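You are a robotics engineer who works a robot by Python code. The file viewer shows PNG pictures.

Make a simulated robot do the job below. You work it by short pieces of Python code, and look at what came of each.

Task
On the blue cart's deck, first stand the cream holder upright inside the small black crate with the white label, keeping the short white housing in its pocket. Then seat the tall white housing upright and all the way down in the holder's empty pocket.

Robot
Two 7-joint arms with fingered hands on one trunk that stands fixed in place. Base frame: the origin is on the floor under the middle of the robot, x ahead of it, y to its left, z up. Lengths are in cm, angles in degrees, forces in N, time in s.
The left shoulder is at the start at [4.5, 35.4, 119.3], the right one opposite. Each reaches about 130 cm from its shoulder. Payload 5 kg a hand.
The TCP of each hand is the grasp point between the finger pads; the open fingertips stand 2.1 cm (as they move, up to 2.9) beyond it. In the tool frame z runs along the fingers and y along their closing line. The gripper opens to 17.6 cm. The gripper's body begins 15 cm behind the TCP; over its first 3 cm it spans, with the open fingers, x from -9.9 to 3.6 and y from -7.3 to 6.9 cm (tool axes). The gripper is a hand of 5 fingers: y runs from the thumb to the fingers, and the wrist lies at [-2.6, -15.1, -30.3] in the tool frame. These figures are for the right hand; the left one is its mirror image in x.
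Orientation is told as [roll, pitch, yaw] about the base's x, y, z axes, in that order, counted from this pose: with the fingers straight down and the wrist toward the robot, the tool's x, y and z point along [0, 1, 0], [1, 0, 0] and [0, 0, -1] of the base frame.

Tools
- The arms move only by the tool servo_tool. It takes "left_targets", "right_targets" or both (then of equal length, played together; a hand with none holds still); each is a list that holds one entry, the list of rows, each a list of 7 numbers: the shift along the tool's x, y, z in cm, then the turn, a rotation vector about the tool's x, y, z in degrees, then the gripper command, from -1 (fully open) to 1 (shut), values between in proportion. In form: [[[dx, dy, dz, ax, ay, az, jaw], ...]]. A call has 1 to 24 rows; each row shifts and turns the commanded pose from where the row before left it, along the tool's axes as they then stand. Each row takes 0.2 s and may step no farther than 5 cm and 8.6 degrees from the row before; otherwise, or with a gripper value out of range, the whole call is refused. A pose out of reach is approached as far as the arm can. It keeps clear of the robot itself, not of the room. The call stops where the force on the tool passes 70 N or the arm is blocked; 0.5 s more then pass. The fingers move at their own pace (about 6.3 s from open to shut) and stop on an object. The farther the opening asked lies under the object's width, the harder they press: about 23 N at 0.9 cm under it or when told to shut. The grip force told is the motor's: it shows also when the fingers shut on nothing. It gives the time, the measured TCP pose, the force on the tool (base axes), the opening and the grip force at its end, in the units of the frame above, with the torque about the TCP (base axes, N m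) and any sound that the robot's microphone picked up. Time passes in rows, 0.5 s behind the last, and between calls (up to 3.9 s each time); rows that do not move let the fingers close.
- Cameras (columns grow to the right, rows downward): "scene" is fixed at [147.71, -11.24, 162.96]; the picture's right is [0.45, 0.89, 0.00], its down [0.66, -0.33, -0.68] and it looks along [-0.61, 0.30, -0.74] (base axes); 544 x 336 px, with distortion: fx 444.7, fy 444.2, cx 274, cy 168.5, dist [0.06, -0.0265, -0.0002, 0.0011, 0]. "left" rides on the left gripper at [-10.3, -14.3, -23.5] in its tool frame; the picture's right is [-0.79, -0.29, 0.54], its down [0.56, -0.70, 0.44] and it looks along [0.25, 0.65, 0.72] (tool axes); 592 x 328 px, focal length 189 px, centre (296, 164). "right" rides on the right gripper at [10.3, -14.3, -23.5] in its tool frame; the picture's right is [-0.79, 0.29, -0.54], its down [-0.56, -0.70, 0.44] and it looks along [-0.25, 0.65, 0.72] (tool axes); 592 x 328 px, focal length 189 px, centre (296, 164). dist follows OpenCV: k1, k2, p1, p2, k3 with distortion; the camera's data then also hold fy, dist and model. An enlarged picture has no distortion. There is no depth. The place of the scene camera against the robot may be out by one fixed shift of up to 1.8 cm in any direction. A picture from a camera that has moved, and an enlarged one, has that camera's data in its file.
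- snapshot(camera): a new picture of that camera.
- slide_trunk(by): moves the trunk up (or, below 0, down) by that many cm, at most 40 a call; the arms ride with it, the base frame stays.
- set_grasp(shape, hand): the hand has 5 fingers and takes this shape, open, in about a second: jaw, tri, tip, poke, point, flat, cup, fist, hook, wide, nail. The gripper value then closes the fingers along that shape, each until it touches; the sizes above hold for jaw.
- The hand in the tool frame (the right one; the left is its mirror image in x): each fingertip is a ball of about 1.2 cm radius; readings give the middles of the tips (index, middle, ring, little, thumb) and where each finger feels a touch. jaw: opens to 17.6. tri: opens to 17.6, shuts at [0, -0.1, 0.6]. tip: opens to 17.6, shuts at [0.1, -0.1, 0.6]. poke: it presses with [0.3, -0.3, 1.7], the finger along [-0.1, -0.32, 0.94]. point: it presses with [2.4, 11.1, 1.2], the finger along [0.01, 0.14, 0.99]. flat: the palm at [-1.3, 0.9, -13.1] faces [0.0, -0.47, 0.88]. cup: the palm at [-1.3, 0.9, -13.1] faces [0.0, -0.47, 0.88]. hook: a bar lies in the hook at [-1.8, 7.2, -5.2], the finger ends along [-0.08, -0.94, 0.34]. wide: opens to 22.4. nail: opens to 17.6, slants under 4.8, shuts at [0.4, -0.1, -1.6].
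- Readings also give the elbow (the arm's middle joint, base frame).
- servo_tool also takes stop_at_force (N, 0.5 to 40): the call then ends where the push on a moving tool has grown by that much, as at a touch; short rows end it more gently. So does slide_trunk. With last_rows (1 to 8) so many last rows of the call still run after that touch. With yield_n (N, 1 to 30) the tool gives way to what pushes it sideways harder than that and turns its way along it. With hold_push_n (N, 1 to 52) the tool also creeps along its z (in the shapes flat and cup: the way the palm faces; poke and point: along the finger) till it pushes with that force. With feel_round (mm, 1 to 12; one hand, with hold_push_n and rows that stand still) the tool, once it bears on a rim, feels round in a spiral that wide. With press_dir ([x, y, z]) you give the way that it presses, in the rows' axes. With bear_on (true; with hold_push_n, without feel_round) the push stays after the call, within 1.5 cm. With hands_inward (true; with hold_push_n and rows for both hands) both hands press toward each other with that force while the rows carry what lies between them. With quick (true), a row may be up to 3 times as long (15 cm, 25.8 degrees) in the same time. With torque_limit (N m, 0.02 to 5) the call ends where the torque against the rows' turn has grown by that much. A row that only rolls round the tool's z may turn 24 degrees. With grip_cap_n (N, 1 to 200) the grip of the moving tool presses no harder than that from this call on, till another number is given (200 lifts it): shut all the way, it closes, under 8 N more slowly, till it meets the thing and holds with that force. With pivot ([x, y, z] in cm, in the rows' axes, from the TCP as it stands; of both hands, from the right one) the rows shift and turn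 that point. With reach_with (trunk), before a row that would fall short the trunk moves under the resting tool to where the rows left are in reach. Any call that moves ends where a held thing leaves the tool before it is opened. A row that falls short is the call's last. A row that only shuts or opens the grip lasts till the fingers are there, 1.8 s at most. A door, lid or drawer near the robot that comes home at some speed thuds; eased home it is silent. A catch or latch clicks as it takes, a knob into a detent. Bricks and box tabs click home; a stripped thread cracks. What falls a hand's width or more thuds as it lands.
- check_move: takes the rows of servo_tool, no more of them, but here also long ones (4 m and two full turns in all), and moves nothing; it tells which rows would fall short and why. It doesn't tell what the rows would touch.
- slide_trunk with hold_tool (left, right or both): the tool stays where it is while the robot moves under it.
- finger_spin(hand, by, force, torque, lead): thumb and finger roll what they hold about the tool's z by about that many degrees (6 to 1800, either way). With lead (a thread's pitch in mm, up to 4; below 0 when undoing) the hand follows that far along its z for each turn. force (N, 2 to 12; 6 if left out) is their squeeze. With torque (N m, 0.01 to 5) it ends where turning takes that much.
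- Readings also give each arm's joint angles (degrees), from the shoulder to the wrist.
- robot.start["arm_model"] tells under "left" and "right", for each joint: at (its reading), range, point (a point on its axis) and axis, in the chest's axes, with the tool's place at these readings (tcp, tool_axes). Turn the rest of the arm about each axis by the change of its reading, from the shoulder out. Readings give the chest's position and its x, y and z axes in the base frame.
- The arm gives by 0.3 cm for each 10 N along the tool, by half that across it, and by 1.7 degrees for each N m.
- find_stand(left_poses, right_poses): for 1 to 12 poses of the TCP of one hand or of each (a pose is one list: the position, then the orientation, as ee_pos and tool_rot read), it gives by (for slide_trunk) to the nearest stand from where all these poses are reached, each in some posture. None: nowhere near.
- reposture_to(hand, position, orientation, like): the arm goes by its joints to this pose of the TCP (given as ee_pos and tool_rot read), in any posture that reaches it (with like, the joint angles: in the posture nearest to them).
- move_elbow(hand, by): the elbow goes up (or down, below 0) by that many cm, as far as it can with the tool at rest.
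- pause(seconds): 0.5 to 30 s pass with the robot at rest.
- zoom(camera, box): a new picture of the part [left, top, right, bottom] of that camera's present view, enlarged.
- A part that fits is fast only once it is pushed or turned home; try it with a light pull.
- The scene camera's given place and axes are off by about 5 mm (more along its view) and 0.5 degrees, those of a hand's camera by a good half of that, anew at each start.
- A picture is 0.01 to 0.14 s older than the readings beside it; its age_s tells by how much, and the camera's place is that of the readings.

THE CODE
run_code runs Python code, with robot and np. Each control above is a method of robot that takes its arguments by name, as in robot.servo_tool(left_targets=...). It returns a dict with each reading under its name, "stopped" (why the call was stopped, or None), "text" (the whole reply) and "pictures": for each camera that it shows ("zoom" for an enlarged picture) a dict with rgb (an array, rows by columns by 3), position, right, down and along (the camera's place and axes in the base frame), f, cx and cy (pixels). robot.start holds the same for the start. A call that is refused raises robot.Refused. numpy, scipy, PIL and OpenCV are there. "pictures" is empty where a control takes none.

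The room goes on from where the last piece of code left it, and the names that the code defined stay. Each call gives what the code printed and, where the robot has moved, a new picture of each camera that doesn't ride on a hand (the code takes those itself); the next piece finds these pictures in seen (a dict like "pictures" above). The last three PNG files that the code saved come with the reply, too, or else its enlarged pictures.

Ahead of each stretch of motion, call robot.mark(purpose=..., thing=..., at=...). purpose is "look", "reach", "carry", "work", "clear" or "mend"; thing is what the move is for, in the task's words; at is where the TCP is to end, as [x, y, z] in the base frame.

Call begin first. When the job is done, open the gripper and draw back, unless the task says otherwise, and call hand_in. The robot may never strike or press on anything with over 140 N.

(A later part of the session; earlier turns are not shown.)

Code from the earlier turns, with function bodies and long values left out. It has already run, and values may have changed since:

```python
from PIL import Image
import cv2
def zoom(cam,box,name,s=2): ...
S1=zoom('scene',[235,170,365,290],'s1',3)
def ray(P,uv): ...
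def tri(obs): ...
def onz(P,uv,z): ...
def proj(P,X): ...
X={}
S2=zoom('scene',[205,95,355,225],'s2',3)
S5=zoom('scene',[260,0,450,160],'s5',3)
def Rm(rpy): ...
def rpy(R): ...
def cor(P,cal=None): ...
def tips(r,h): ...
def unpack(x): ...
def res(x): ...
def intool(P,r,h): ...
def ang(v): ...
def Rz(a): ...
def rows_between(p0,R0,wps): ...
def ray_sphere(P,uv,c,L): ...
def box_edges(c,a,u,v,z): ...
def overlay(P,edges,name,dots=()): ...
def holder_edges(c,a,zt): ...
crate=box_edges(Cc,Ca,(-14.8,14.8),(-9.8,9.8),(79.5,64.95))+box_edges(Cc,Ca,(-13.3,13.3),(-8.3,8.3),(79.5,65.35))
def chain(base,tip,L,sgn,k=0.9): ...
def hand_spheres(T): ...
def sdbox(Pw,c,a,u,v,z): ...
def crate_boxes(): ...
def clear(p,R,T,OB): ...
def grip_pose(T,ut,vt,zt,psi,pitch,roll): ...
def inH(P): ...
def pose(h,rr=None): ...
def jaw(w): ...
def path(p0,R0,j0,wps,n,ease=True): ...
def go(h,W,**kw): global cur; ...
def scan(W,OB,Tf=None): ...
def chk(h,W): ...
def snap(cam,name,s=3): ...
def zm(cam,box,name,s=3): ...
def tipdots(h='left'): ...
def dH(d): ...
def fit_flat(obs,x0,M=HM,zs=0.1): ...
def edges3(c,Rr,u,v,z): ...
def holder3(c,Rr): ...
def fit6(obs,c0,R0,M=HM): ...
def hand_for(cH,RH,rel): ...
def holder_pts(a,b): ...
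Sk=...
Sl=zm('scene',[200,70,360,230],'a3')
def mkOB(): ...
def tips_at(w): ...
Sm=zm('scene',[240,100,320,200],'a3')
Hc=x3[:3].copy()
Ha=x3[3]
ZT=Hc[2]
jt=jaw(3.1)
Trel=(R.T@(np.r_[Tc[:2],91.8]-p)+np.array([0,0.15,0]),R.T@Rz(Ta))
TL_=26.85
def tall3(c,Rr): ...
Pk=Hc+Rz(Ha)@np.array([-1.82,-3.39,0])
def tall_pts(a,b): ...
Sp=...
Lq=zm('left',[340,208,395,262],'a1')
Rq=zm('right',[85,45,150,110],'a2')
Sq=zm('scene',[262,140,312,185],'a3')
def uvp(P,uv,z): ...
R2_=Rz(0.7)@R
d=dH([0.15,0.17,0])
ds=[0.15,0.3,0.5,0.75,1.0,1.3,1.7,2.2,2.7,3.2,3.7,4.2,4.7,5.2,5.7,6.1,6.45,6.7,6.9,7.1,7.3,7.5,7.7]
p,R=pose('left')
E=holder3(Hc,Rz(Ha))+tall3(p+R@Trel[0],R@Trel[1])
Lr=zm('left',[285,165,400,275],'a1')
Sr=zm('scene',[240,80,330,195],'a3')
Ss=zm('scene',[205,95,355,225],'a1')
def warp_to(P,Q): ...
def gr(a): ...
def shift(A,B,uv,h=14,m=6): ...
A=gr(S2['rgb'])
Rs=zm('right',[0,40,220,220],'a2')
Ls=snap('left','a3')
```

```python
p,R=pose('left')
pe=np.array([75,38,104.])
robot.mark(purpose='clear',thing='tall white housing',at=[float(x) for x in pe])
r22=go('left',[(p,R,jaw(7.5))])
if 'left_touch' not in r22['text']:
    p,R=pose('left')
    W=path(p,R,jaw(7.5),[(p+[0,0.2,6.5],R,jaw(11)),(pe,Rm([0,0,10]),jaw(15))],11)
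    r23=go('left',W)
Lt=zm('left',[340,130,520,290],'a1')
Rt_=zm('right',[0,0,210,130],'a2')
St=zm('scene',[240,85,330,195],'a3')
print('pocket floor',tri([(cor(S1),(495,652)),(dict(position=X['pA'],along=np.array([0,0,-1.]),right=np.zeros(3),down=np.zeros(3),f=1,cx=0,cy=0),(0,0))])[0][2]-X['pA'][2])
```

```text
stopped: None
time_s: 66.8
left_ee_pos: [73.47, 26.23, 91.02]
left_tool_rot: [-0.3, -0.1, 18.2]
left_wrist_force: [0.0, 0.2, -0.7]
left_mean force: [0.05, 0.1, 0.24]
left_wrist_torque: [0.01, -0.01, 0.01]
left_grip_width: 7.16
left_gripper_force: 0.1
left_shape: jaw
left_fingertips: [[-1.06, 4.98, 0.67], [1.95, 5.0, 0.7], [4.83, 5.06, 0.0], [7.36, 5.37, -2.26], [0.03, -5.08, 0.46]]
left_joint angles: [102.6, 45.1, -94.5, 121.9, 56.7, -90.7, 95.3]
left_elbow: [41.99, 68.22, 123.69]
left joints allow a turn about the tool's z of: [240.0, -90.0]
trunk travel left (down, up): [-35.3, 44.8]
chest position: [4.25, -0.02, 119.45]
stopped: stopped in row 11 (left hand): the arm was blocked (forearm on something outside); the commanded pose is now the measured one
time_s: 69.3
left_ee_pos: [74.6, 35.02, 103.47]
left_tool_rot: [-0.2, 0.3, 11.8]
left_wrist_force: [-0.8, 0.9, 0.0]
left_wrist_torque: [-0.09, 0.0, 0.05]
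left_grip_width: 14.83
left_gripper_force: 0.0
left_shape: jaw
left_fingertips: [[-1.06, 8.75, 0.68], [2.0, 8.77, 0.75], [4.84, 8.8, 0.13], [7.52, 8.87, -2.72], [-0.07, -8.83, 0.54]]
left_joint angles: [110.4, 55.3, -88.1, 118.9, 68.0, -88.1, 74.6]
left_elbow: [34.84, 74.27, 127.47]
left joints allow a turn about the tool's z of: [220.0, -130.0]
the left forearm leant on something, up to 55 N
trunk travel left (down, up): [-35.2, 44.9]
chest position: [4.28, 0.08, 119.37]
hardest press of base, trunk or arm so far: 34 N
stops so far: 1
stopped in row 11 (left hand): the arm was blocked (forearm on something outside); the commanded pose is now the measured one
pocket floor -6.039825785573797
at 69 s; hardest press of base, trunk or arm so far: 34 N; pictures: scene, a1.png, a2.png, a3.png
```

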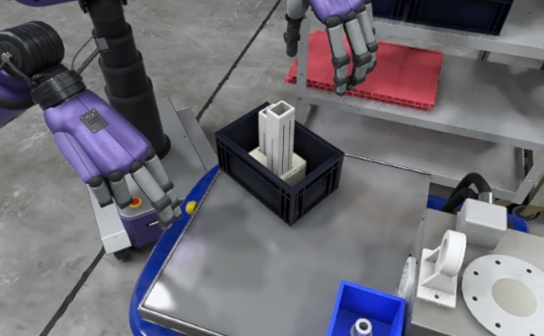

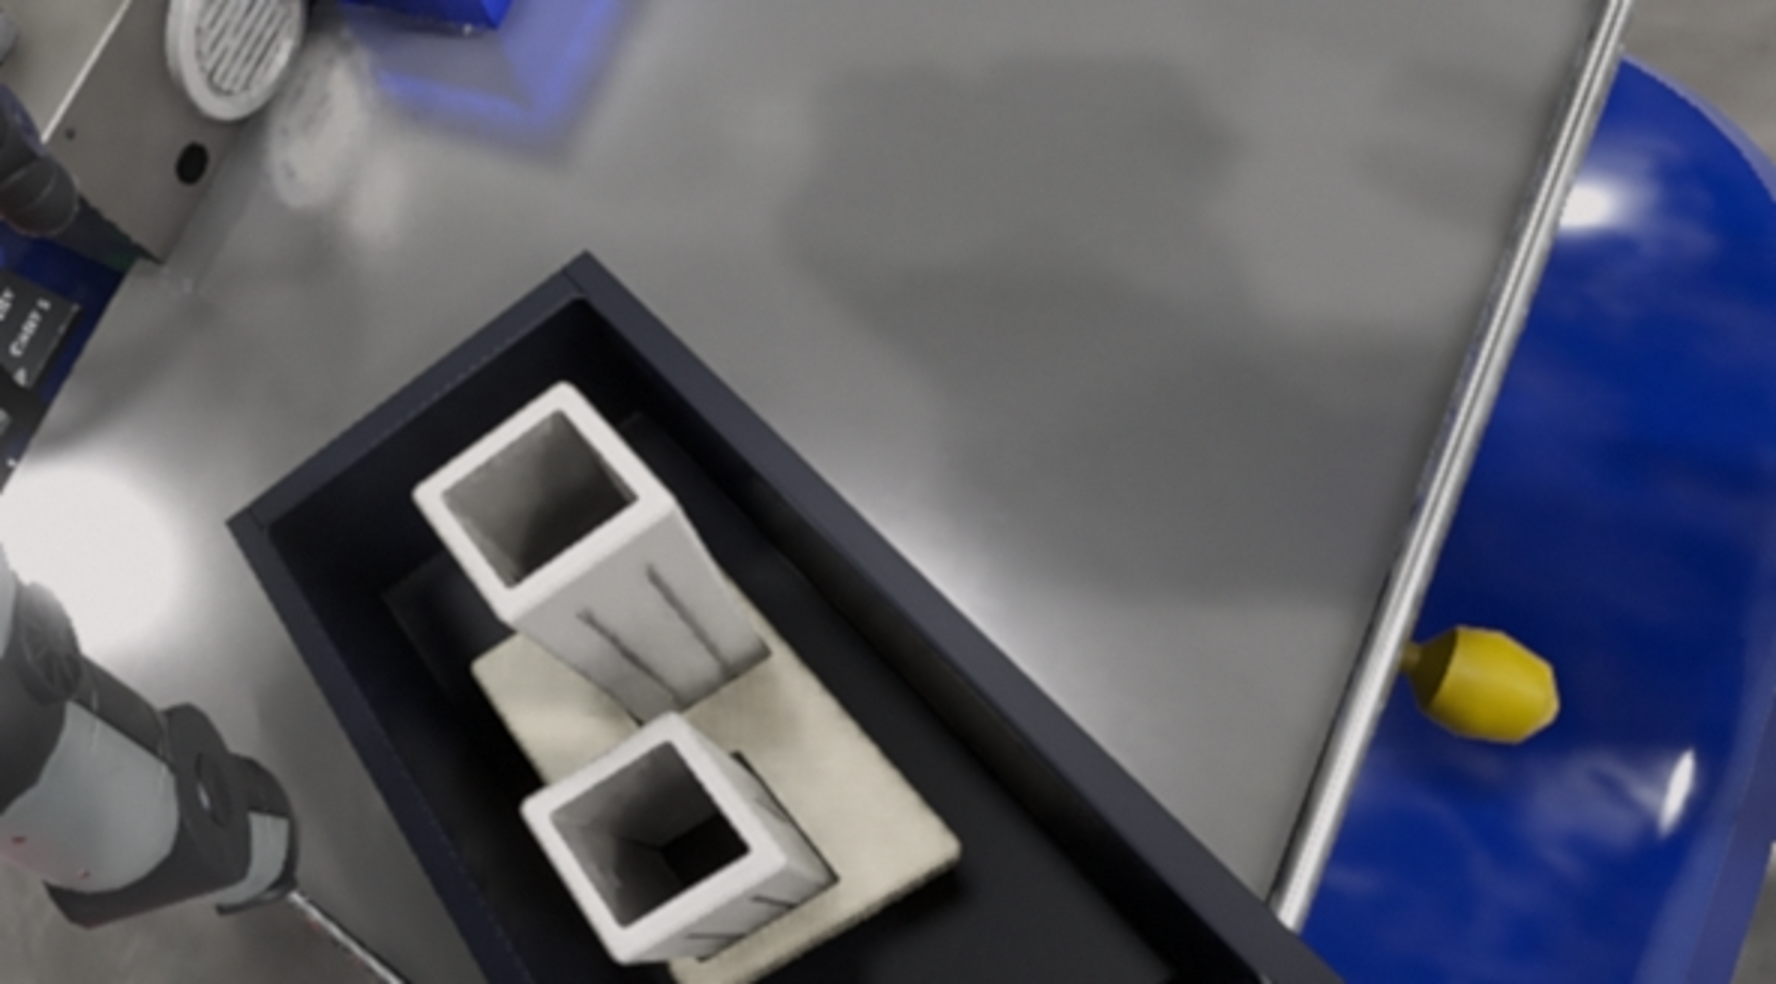

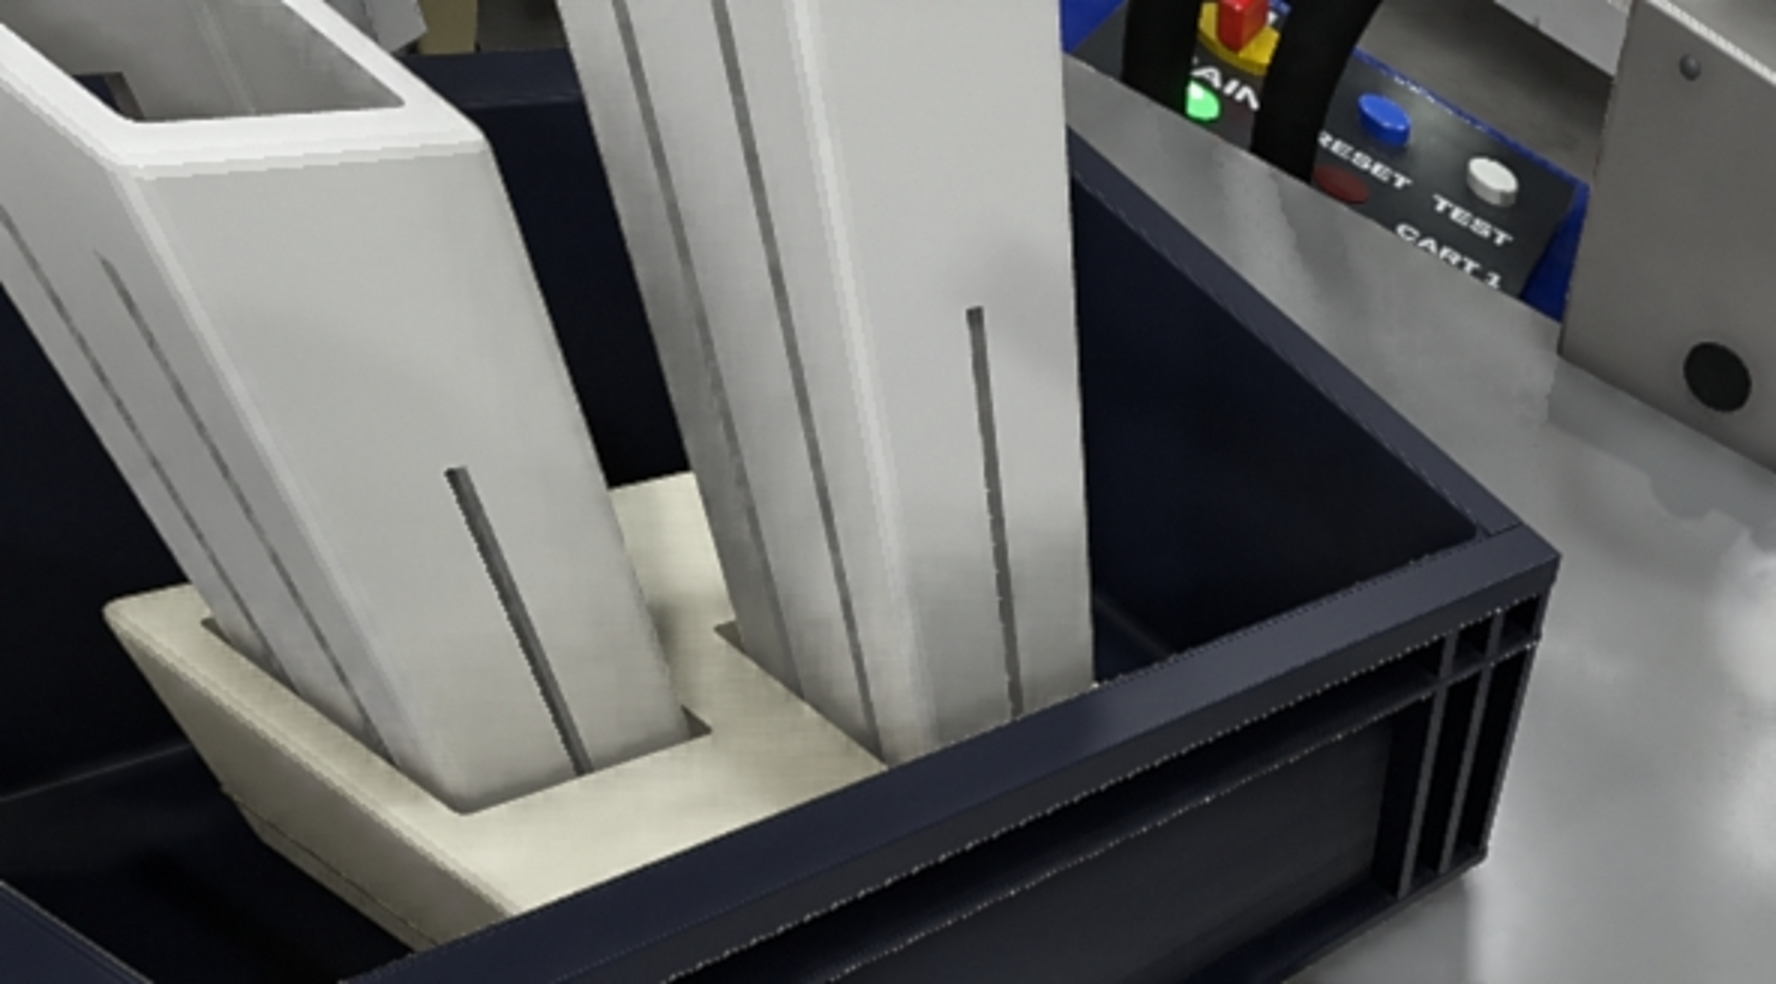

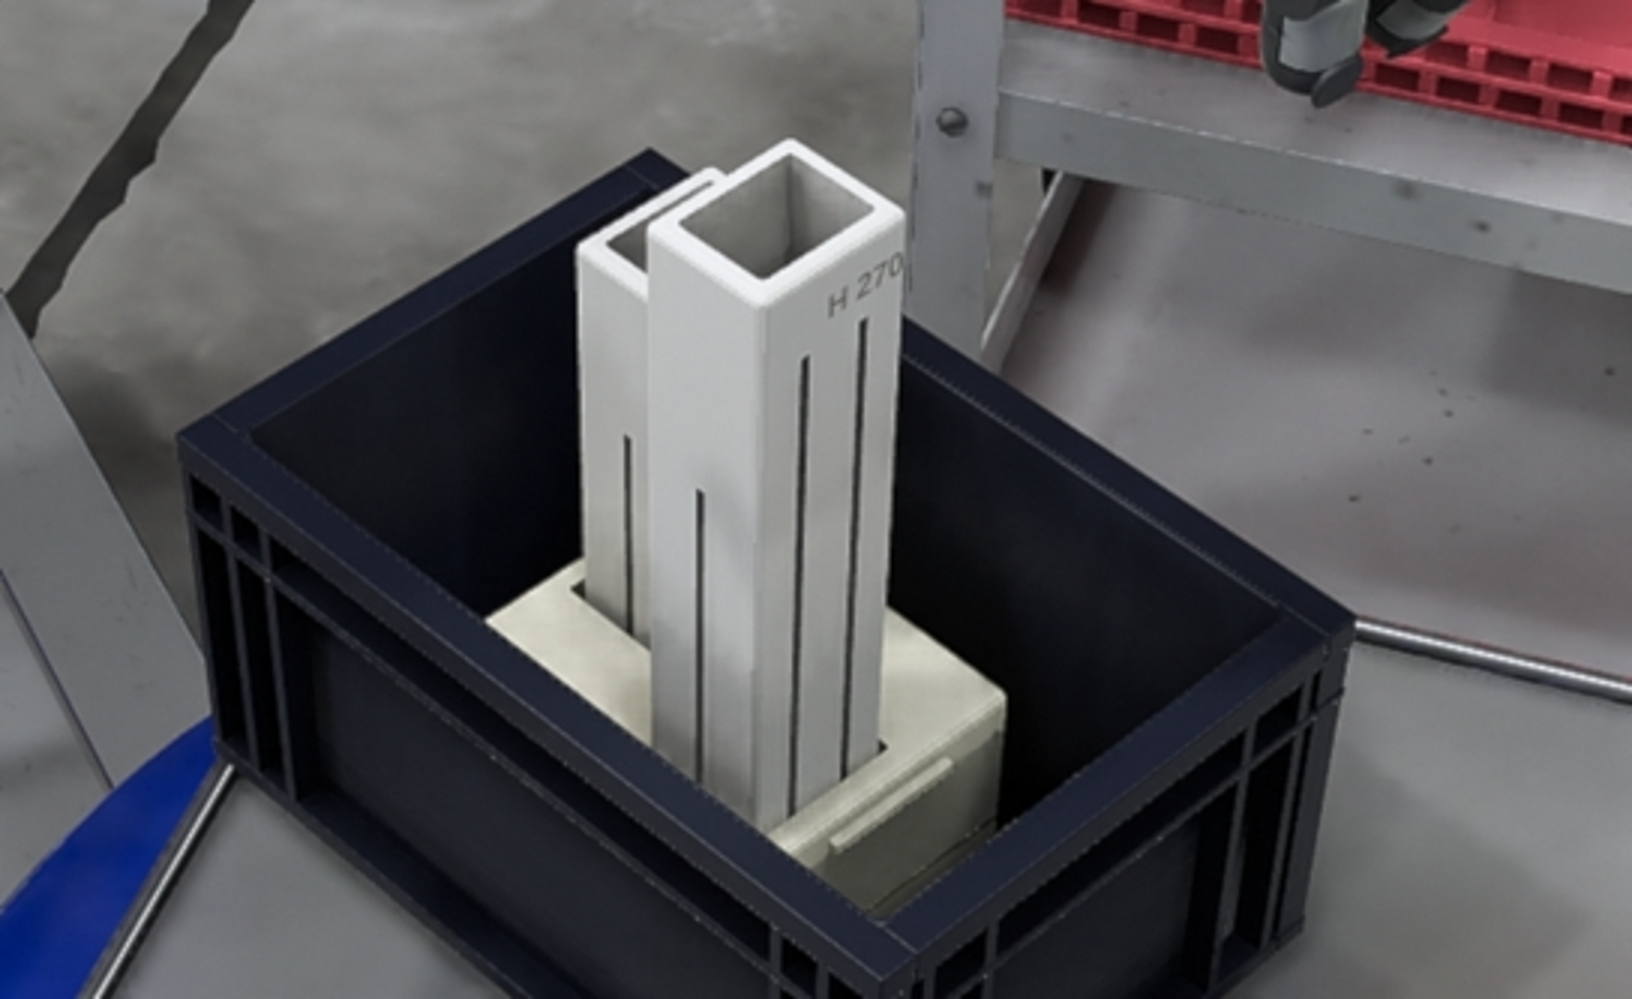

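```python
p,R=pose('left');pe=np.array([74.1,30.0,103.6])
robot.mark(purpose='mend',thing='left arm, clear of what its forearm touched',at=[float(x) for x in pe])
r24=go('left',path(p,R,jaw(15),[(pe,Rm([0,0,14.5]),-1)],7))
T4=[tri([(cor(Lt),a),(cor(St),b)])[0] for a,b in(((557,409),(765,282)),((641,499),(676,224)),((511,590),(787,152)),((440,498),(878,209)))]
S2_=[tri([(cor(Lt),a),(cor(St),b)])[0] for a,b in(((752,851),(603,245)),((623,928),(712,178)))]
Ht=[tri([(cor(Lt),a),(cor(St),b)])[0] for a,b in(((839,882),(569,588)),((470,663),(1008,697)))]
print('tall top',np.mean(T4,0),'pocket',Pk,'short top',np.mean(S2_,0)[2],'holder top',np.mean(Ht,0)[2])
Su=zm('scene',[260,0,450,160],'a1')
A,B=gr(S5['rgb']),gr(Su['rgb'])
print('rack shift px',[shift(A,B,uv) for uv in((476,613),(1090,110),(1320,660),(1500,190))])
fin=robot.snapshot(camera='scene')['pictures']['scene']
Image.fromarray(np.vstack([robot.start['pictures']['scene']['rgb'],fin['rgb']])).resize((1088,1344),Image.BICUBIC).save('a2.png')
Lu=snap('left','a3')
```

```text
stopped: None
time_s: 71.2
left_ee_pos: [74.05, 30.09, 103.69]
left_tool_rot: [0.3, -0.3, 14.4]
left_wrist_force: [1.0, 0.2, 0.3]
left_wrist_torque: [-0.03, 0.1, -0.03]
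left_grip_width: 16.87
left_gripper_force: 0.1
left_shape: jaw
left_fingertips: [[-1.11, 9.47, 0.79], [1.97, 10.04, 0.73], [4.92, 10.11, 0.16], [7.42, 9.34, -2.99], [0.0, -10.15, 0.47]]
left_joint angles: [110.8, 49.2, -88.4, 119.3, 67.1, -92.4, 82.5]
left_elbow: [38.42, 70.85, 128.54]
left joints allow a turn about the tool's z of: [220.0, -120.0]
the left forearm leant on something, up to 6 N
trunk travel left (down, up): [-35.2, 44.9]
chest position: [4.26, 0.12, 119.38]
hardest press of base, trunk or arm so far: 34 N
stops so far: 1
tall top [73.73 26.51 93.89] pocket [73.5  26.46 73.07] short top 86.94919237004362 holder top 72.92972158025648
rack shift px [([0.0, -1.0], 0.81), ([-0.2, -0.6], 0.99), ([0.0, -0.4], 0.98), ([2.2, 0.0], 0.99)]
at 74 s; hardest press of base, trunk or arm so far: 34 N; pictures: scene, a1.png, a2.png, a3.png
```

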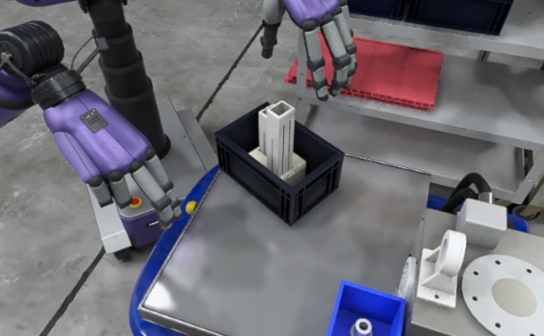

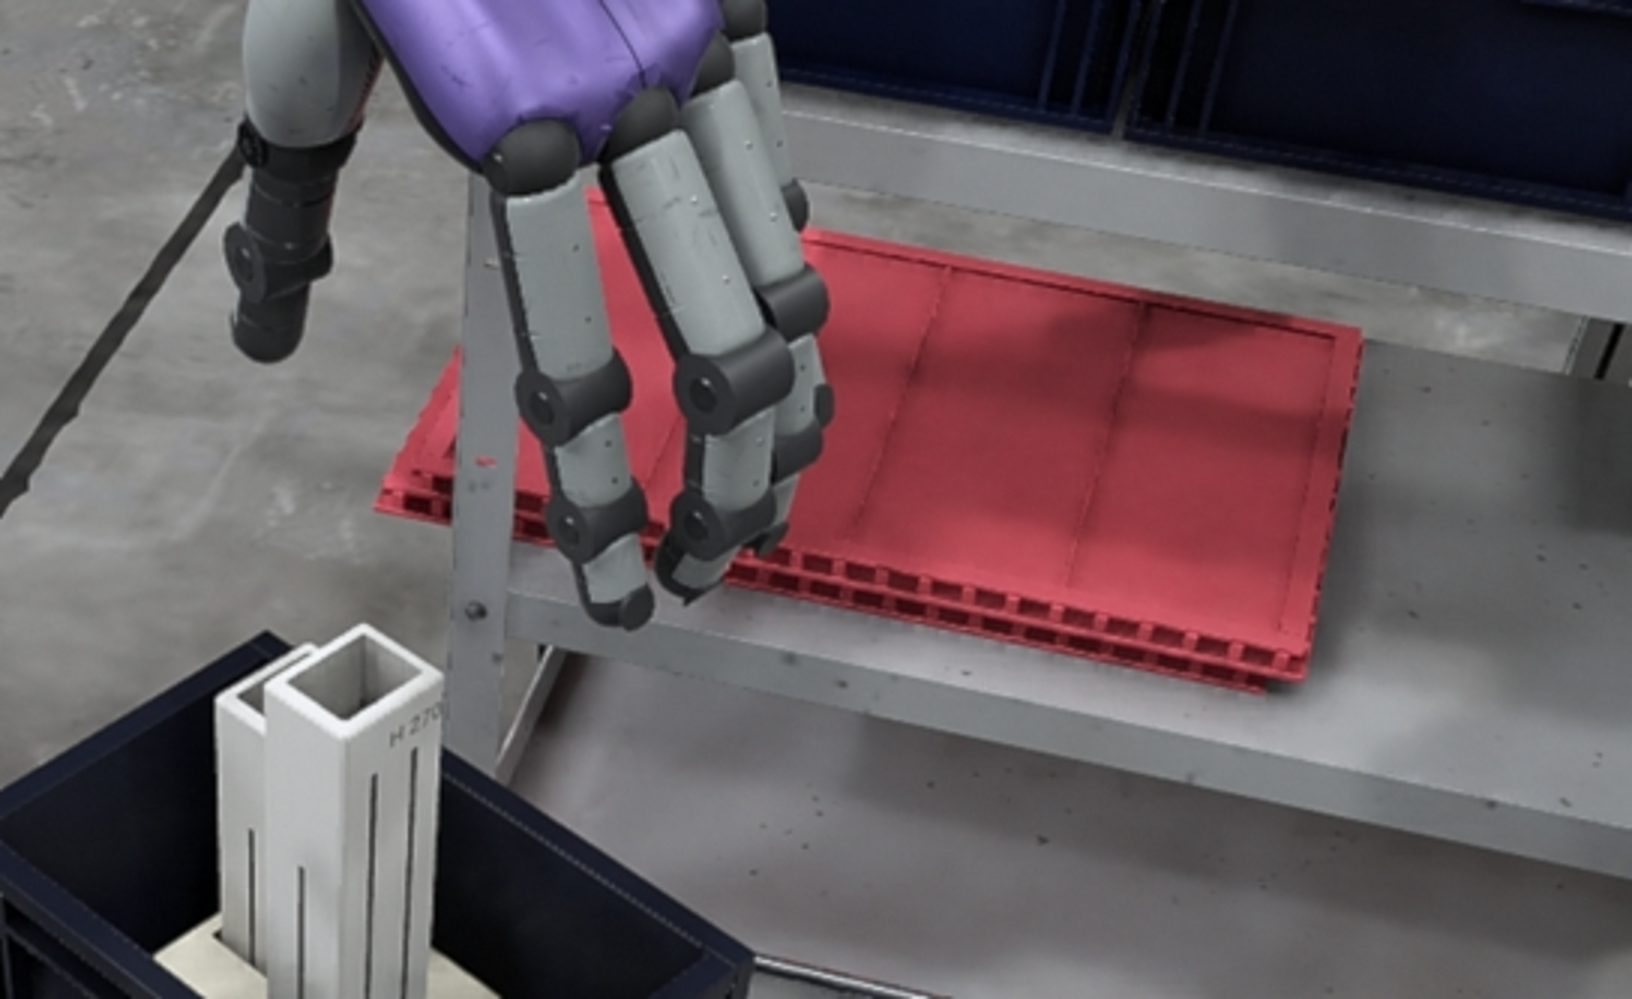

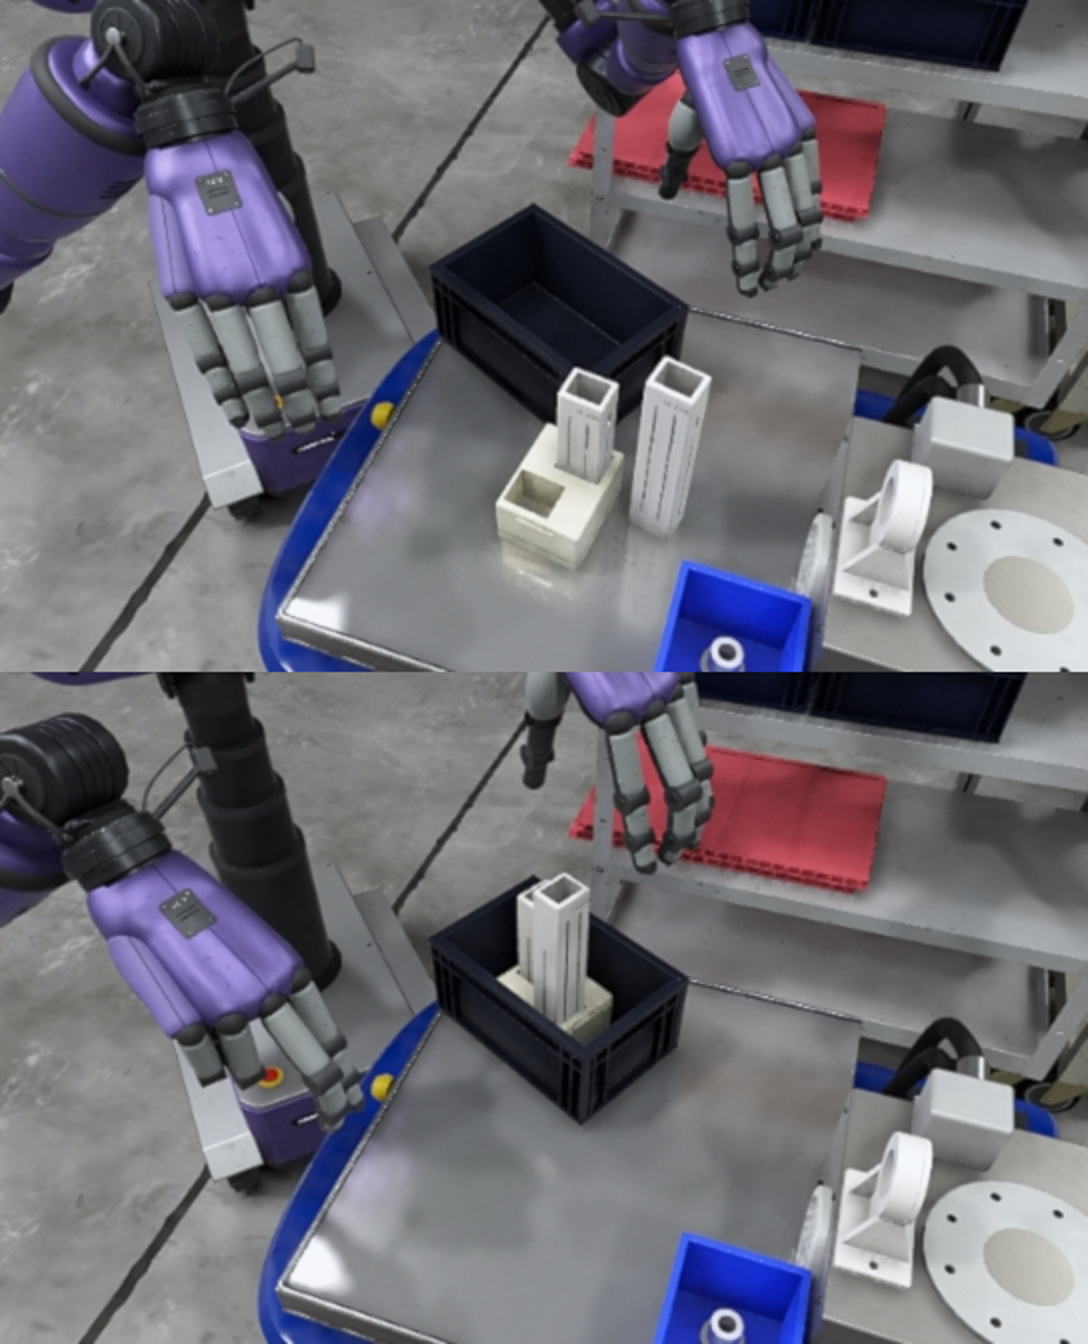

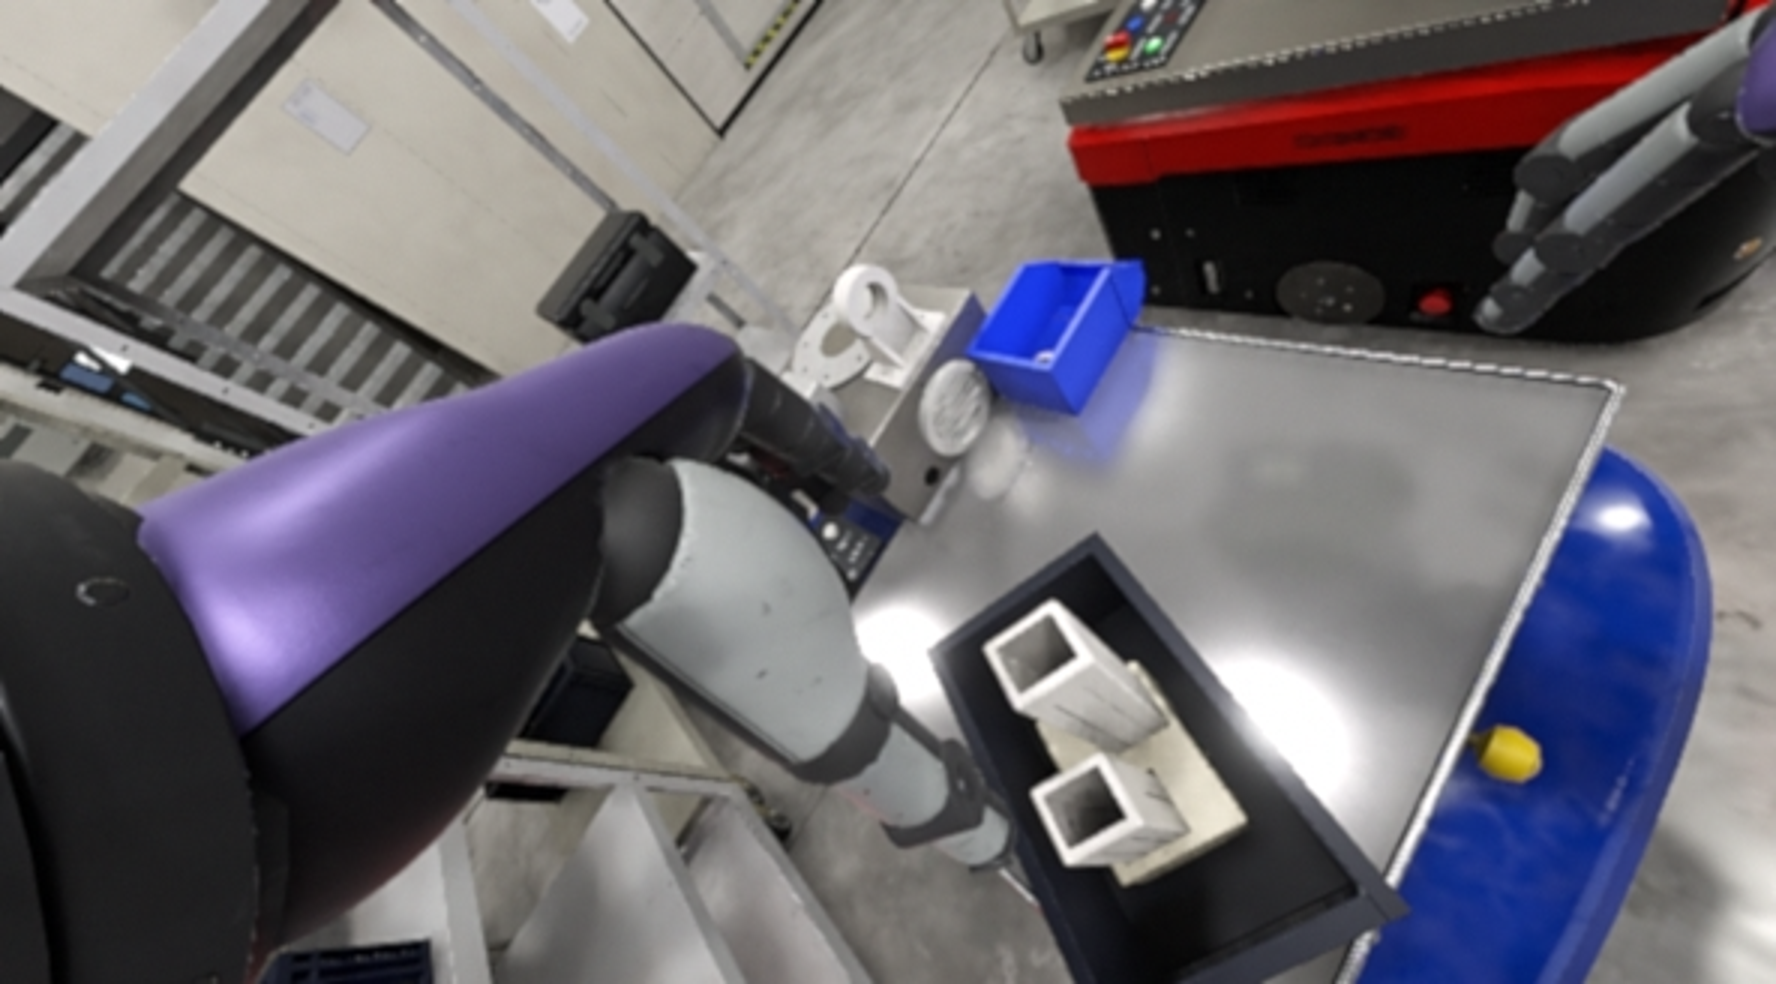

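```python
cur=robot.pause(seconds=0.5);print(cur['text'])
```

```text
time_s: 76.2
left_ee_pos: [74.02, 30.06, 103.69]
left_tool_rot: [0.3, -0.2, 14.3]
left_wrist_force: [0.2, -0.8, 0.4]
left_mean force: [-0.1, -0.51, -0.52]
left_wrist_torque: [-0.02, 0.01, 0.0]
left_grip_width: 16.87
left_gripper_force: 0.2
left_shape: jaw
left_fingertips: [[-1.11, 9.47, 0.79], [1.97, 10.04, 0.73], [4.92, 10.11, 0.16], [7.42, 9.34, -2.99], [0.0, -10.15, 0.47]]
left_joint angles: [110.8, 49.2, -88.4, 119.3, 67.2, -92.3, 82.5]
left_elbow: [38.42, 70.85, 128.54]
right_ee_pos: [79.66, -10.28, 88.15]
right_tool_rot: [0.2, 0.0, 25.2]
right_wrist_force: [-1.2, 0.1, 0.0]
right_mean force: [0.41, 0.51, 0.01]
right_wrist_torque: [-0.01, -0.01, -0.01]
right_grip_width: 17.41
right_gripper_force: 0.1
right_shape: tri
right_fingertips: [[1.55, 10.0, 0.61], [-1.57, 10.08, 0.69], [-4.28, -1.2, -9.72], [-6.27, -1.51, -10.65], [0.08, -10.23, 0.4]]
right_joint angles: [57.0, 18.7, -38.8, 107.2, 36.6, -96.5, 25.6]
right_elbow: [43.69, -49.09, 91.53]
trunk travel left (down, up): [-35.2, 44.9]
chest position: [4.25, 0.12, 119.38]
chest axes: [[0.9937, 0.0, -0.1121], [0.0, 1.0, 0.0], [0.1121, 0.0, 0.9937]]
hardest press of base, trunk or arm so far: 34 N
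stops so far: 1
at 76 s; hardest press of base, trunk or arm so far: 34 N; pictures: scene
```

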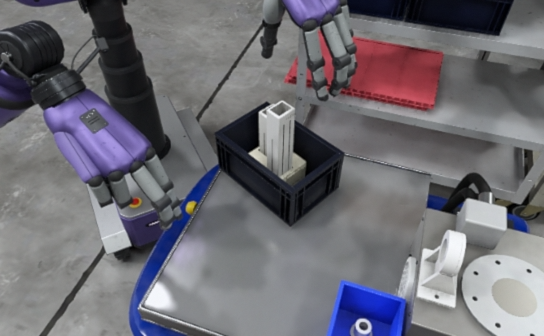

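Request:
hand_in()

```text
Handed in.
```

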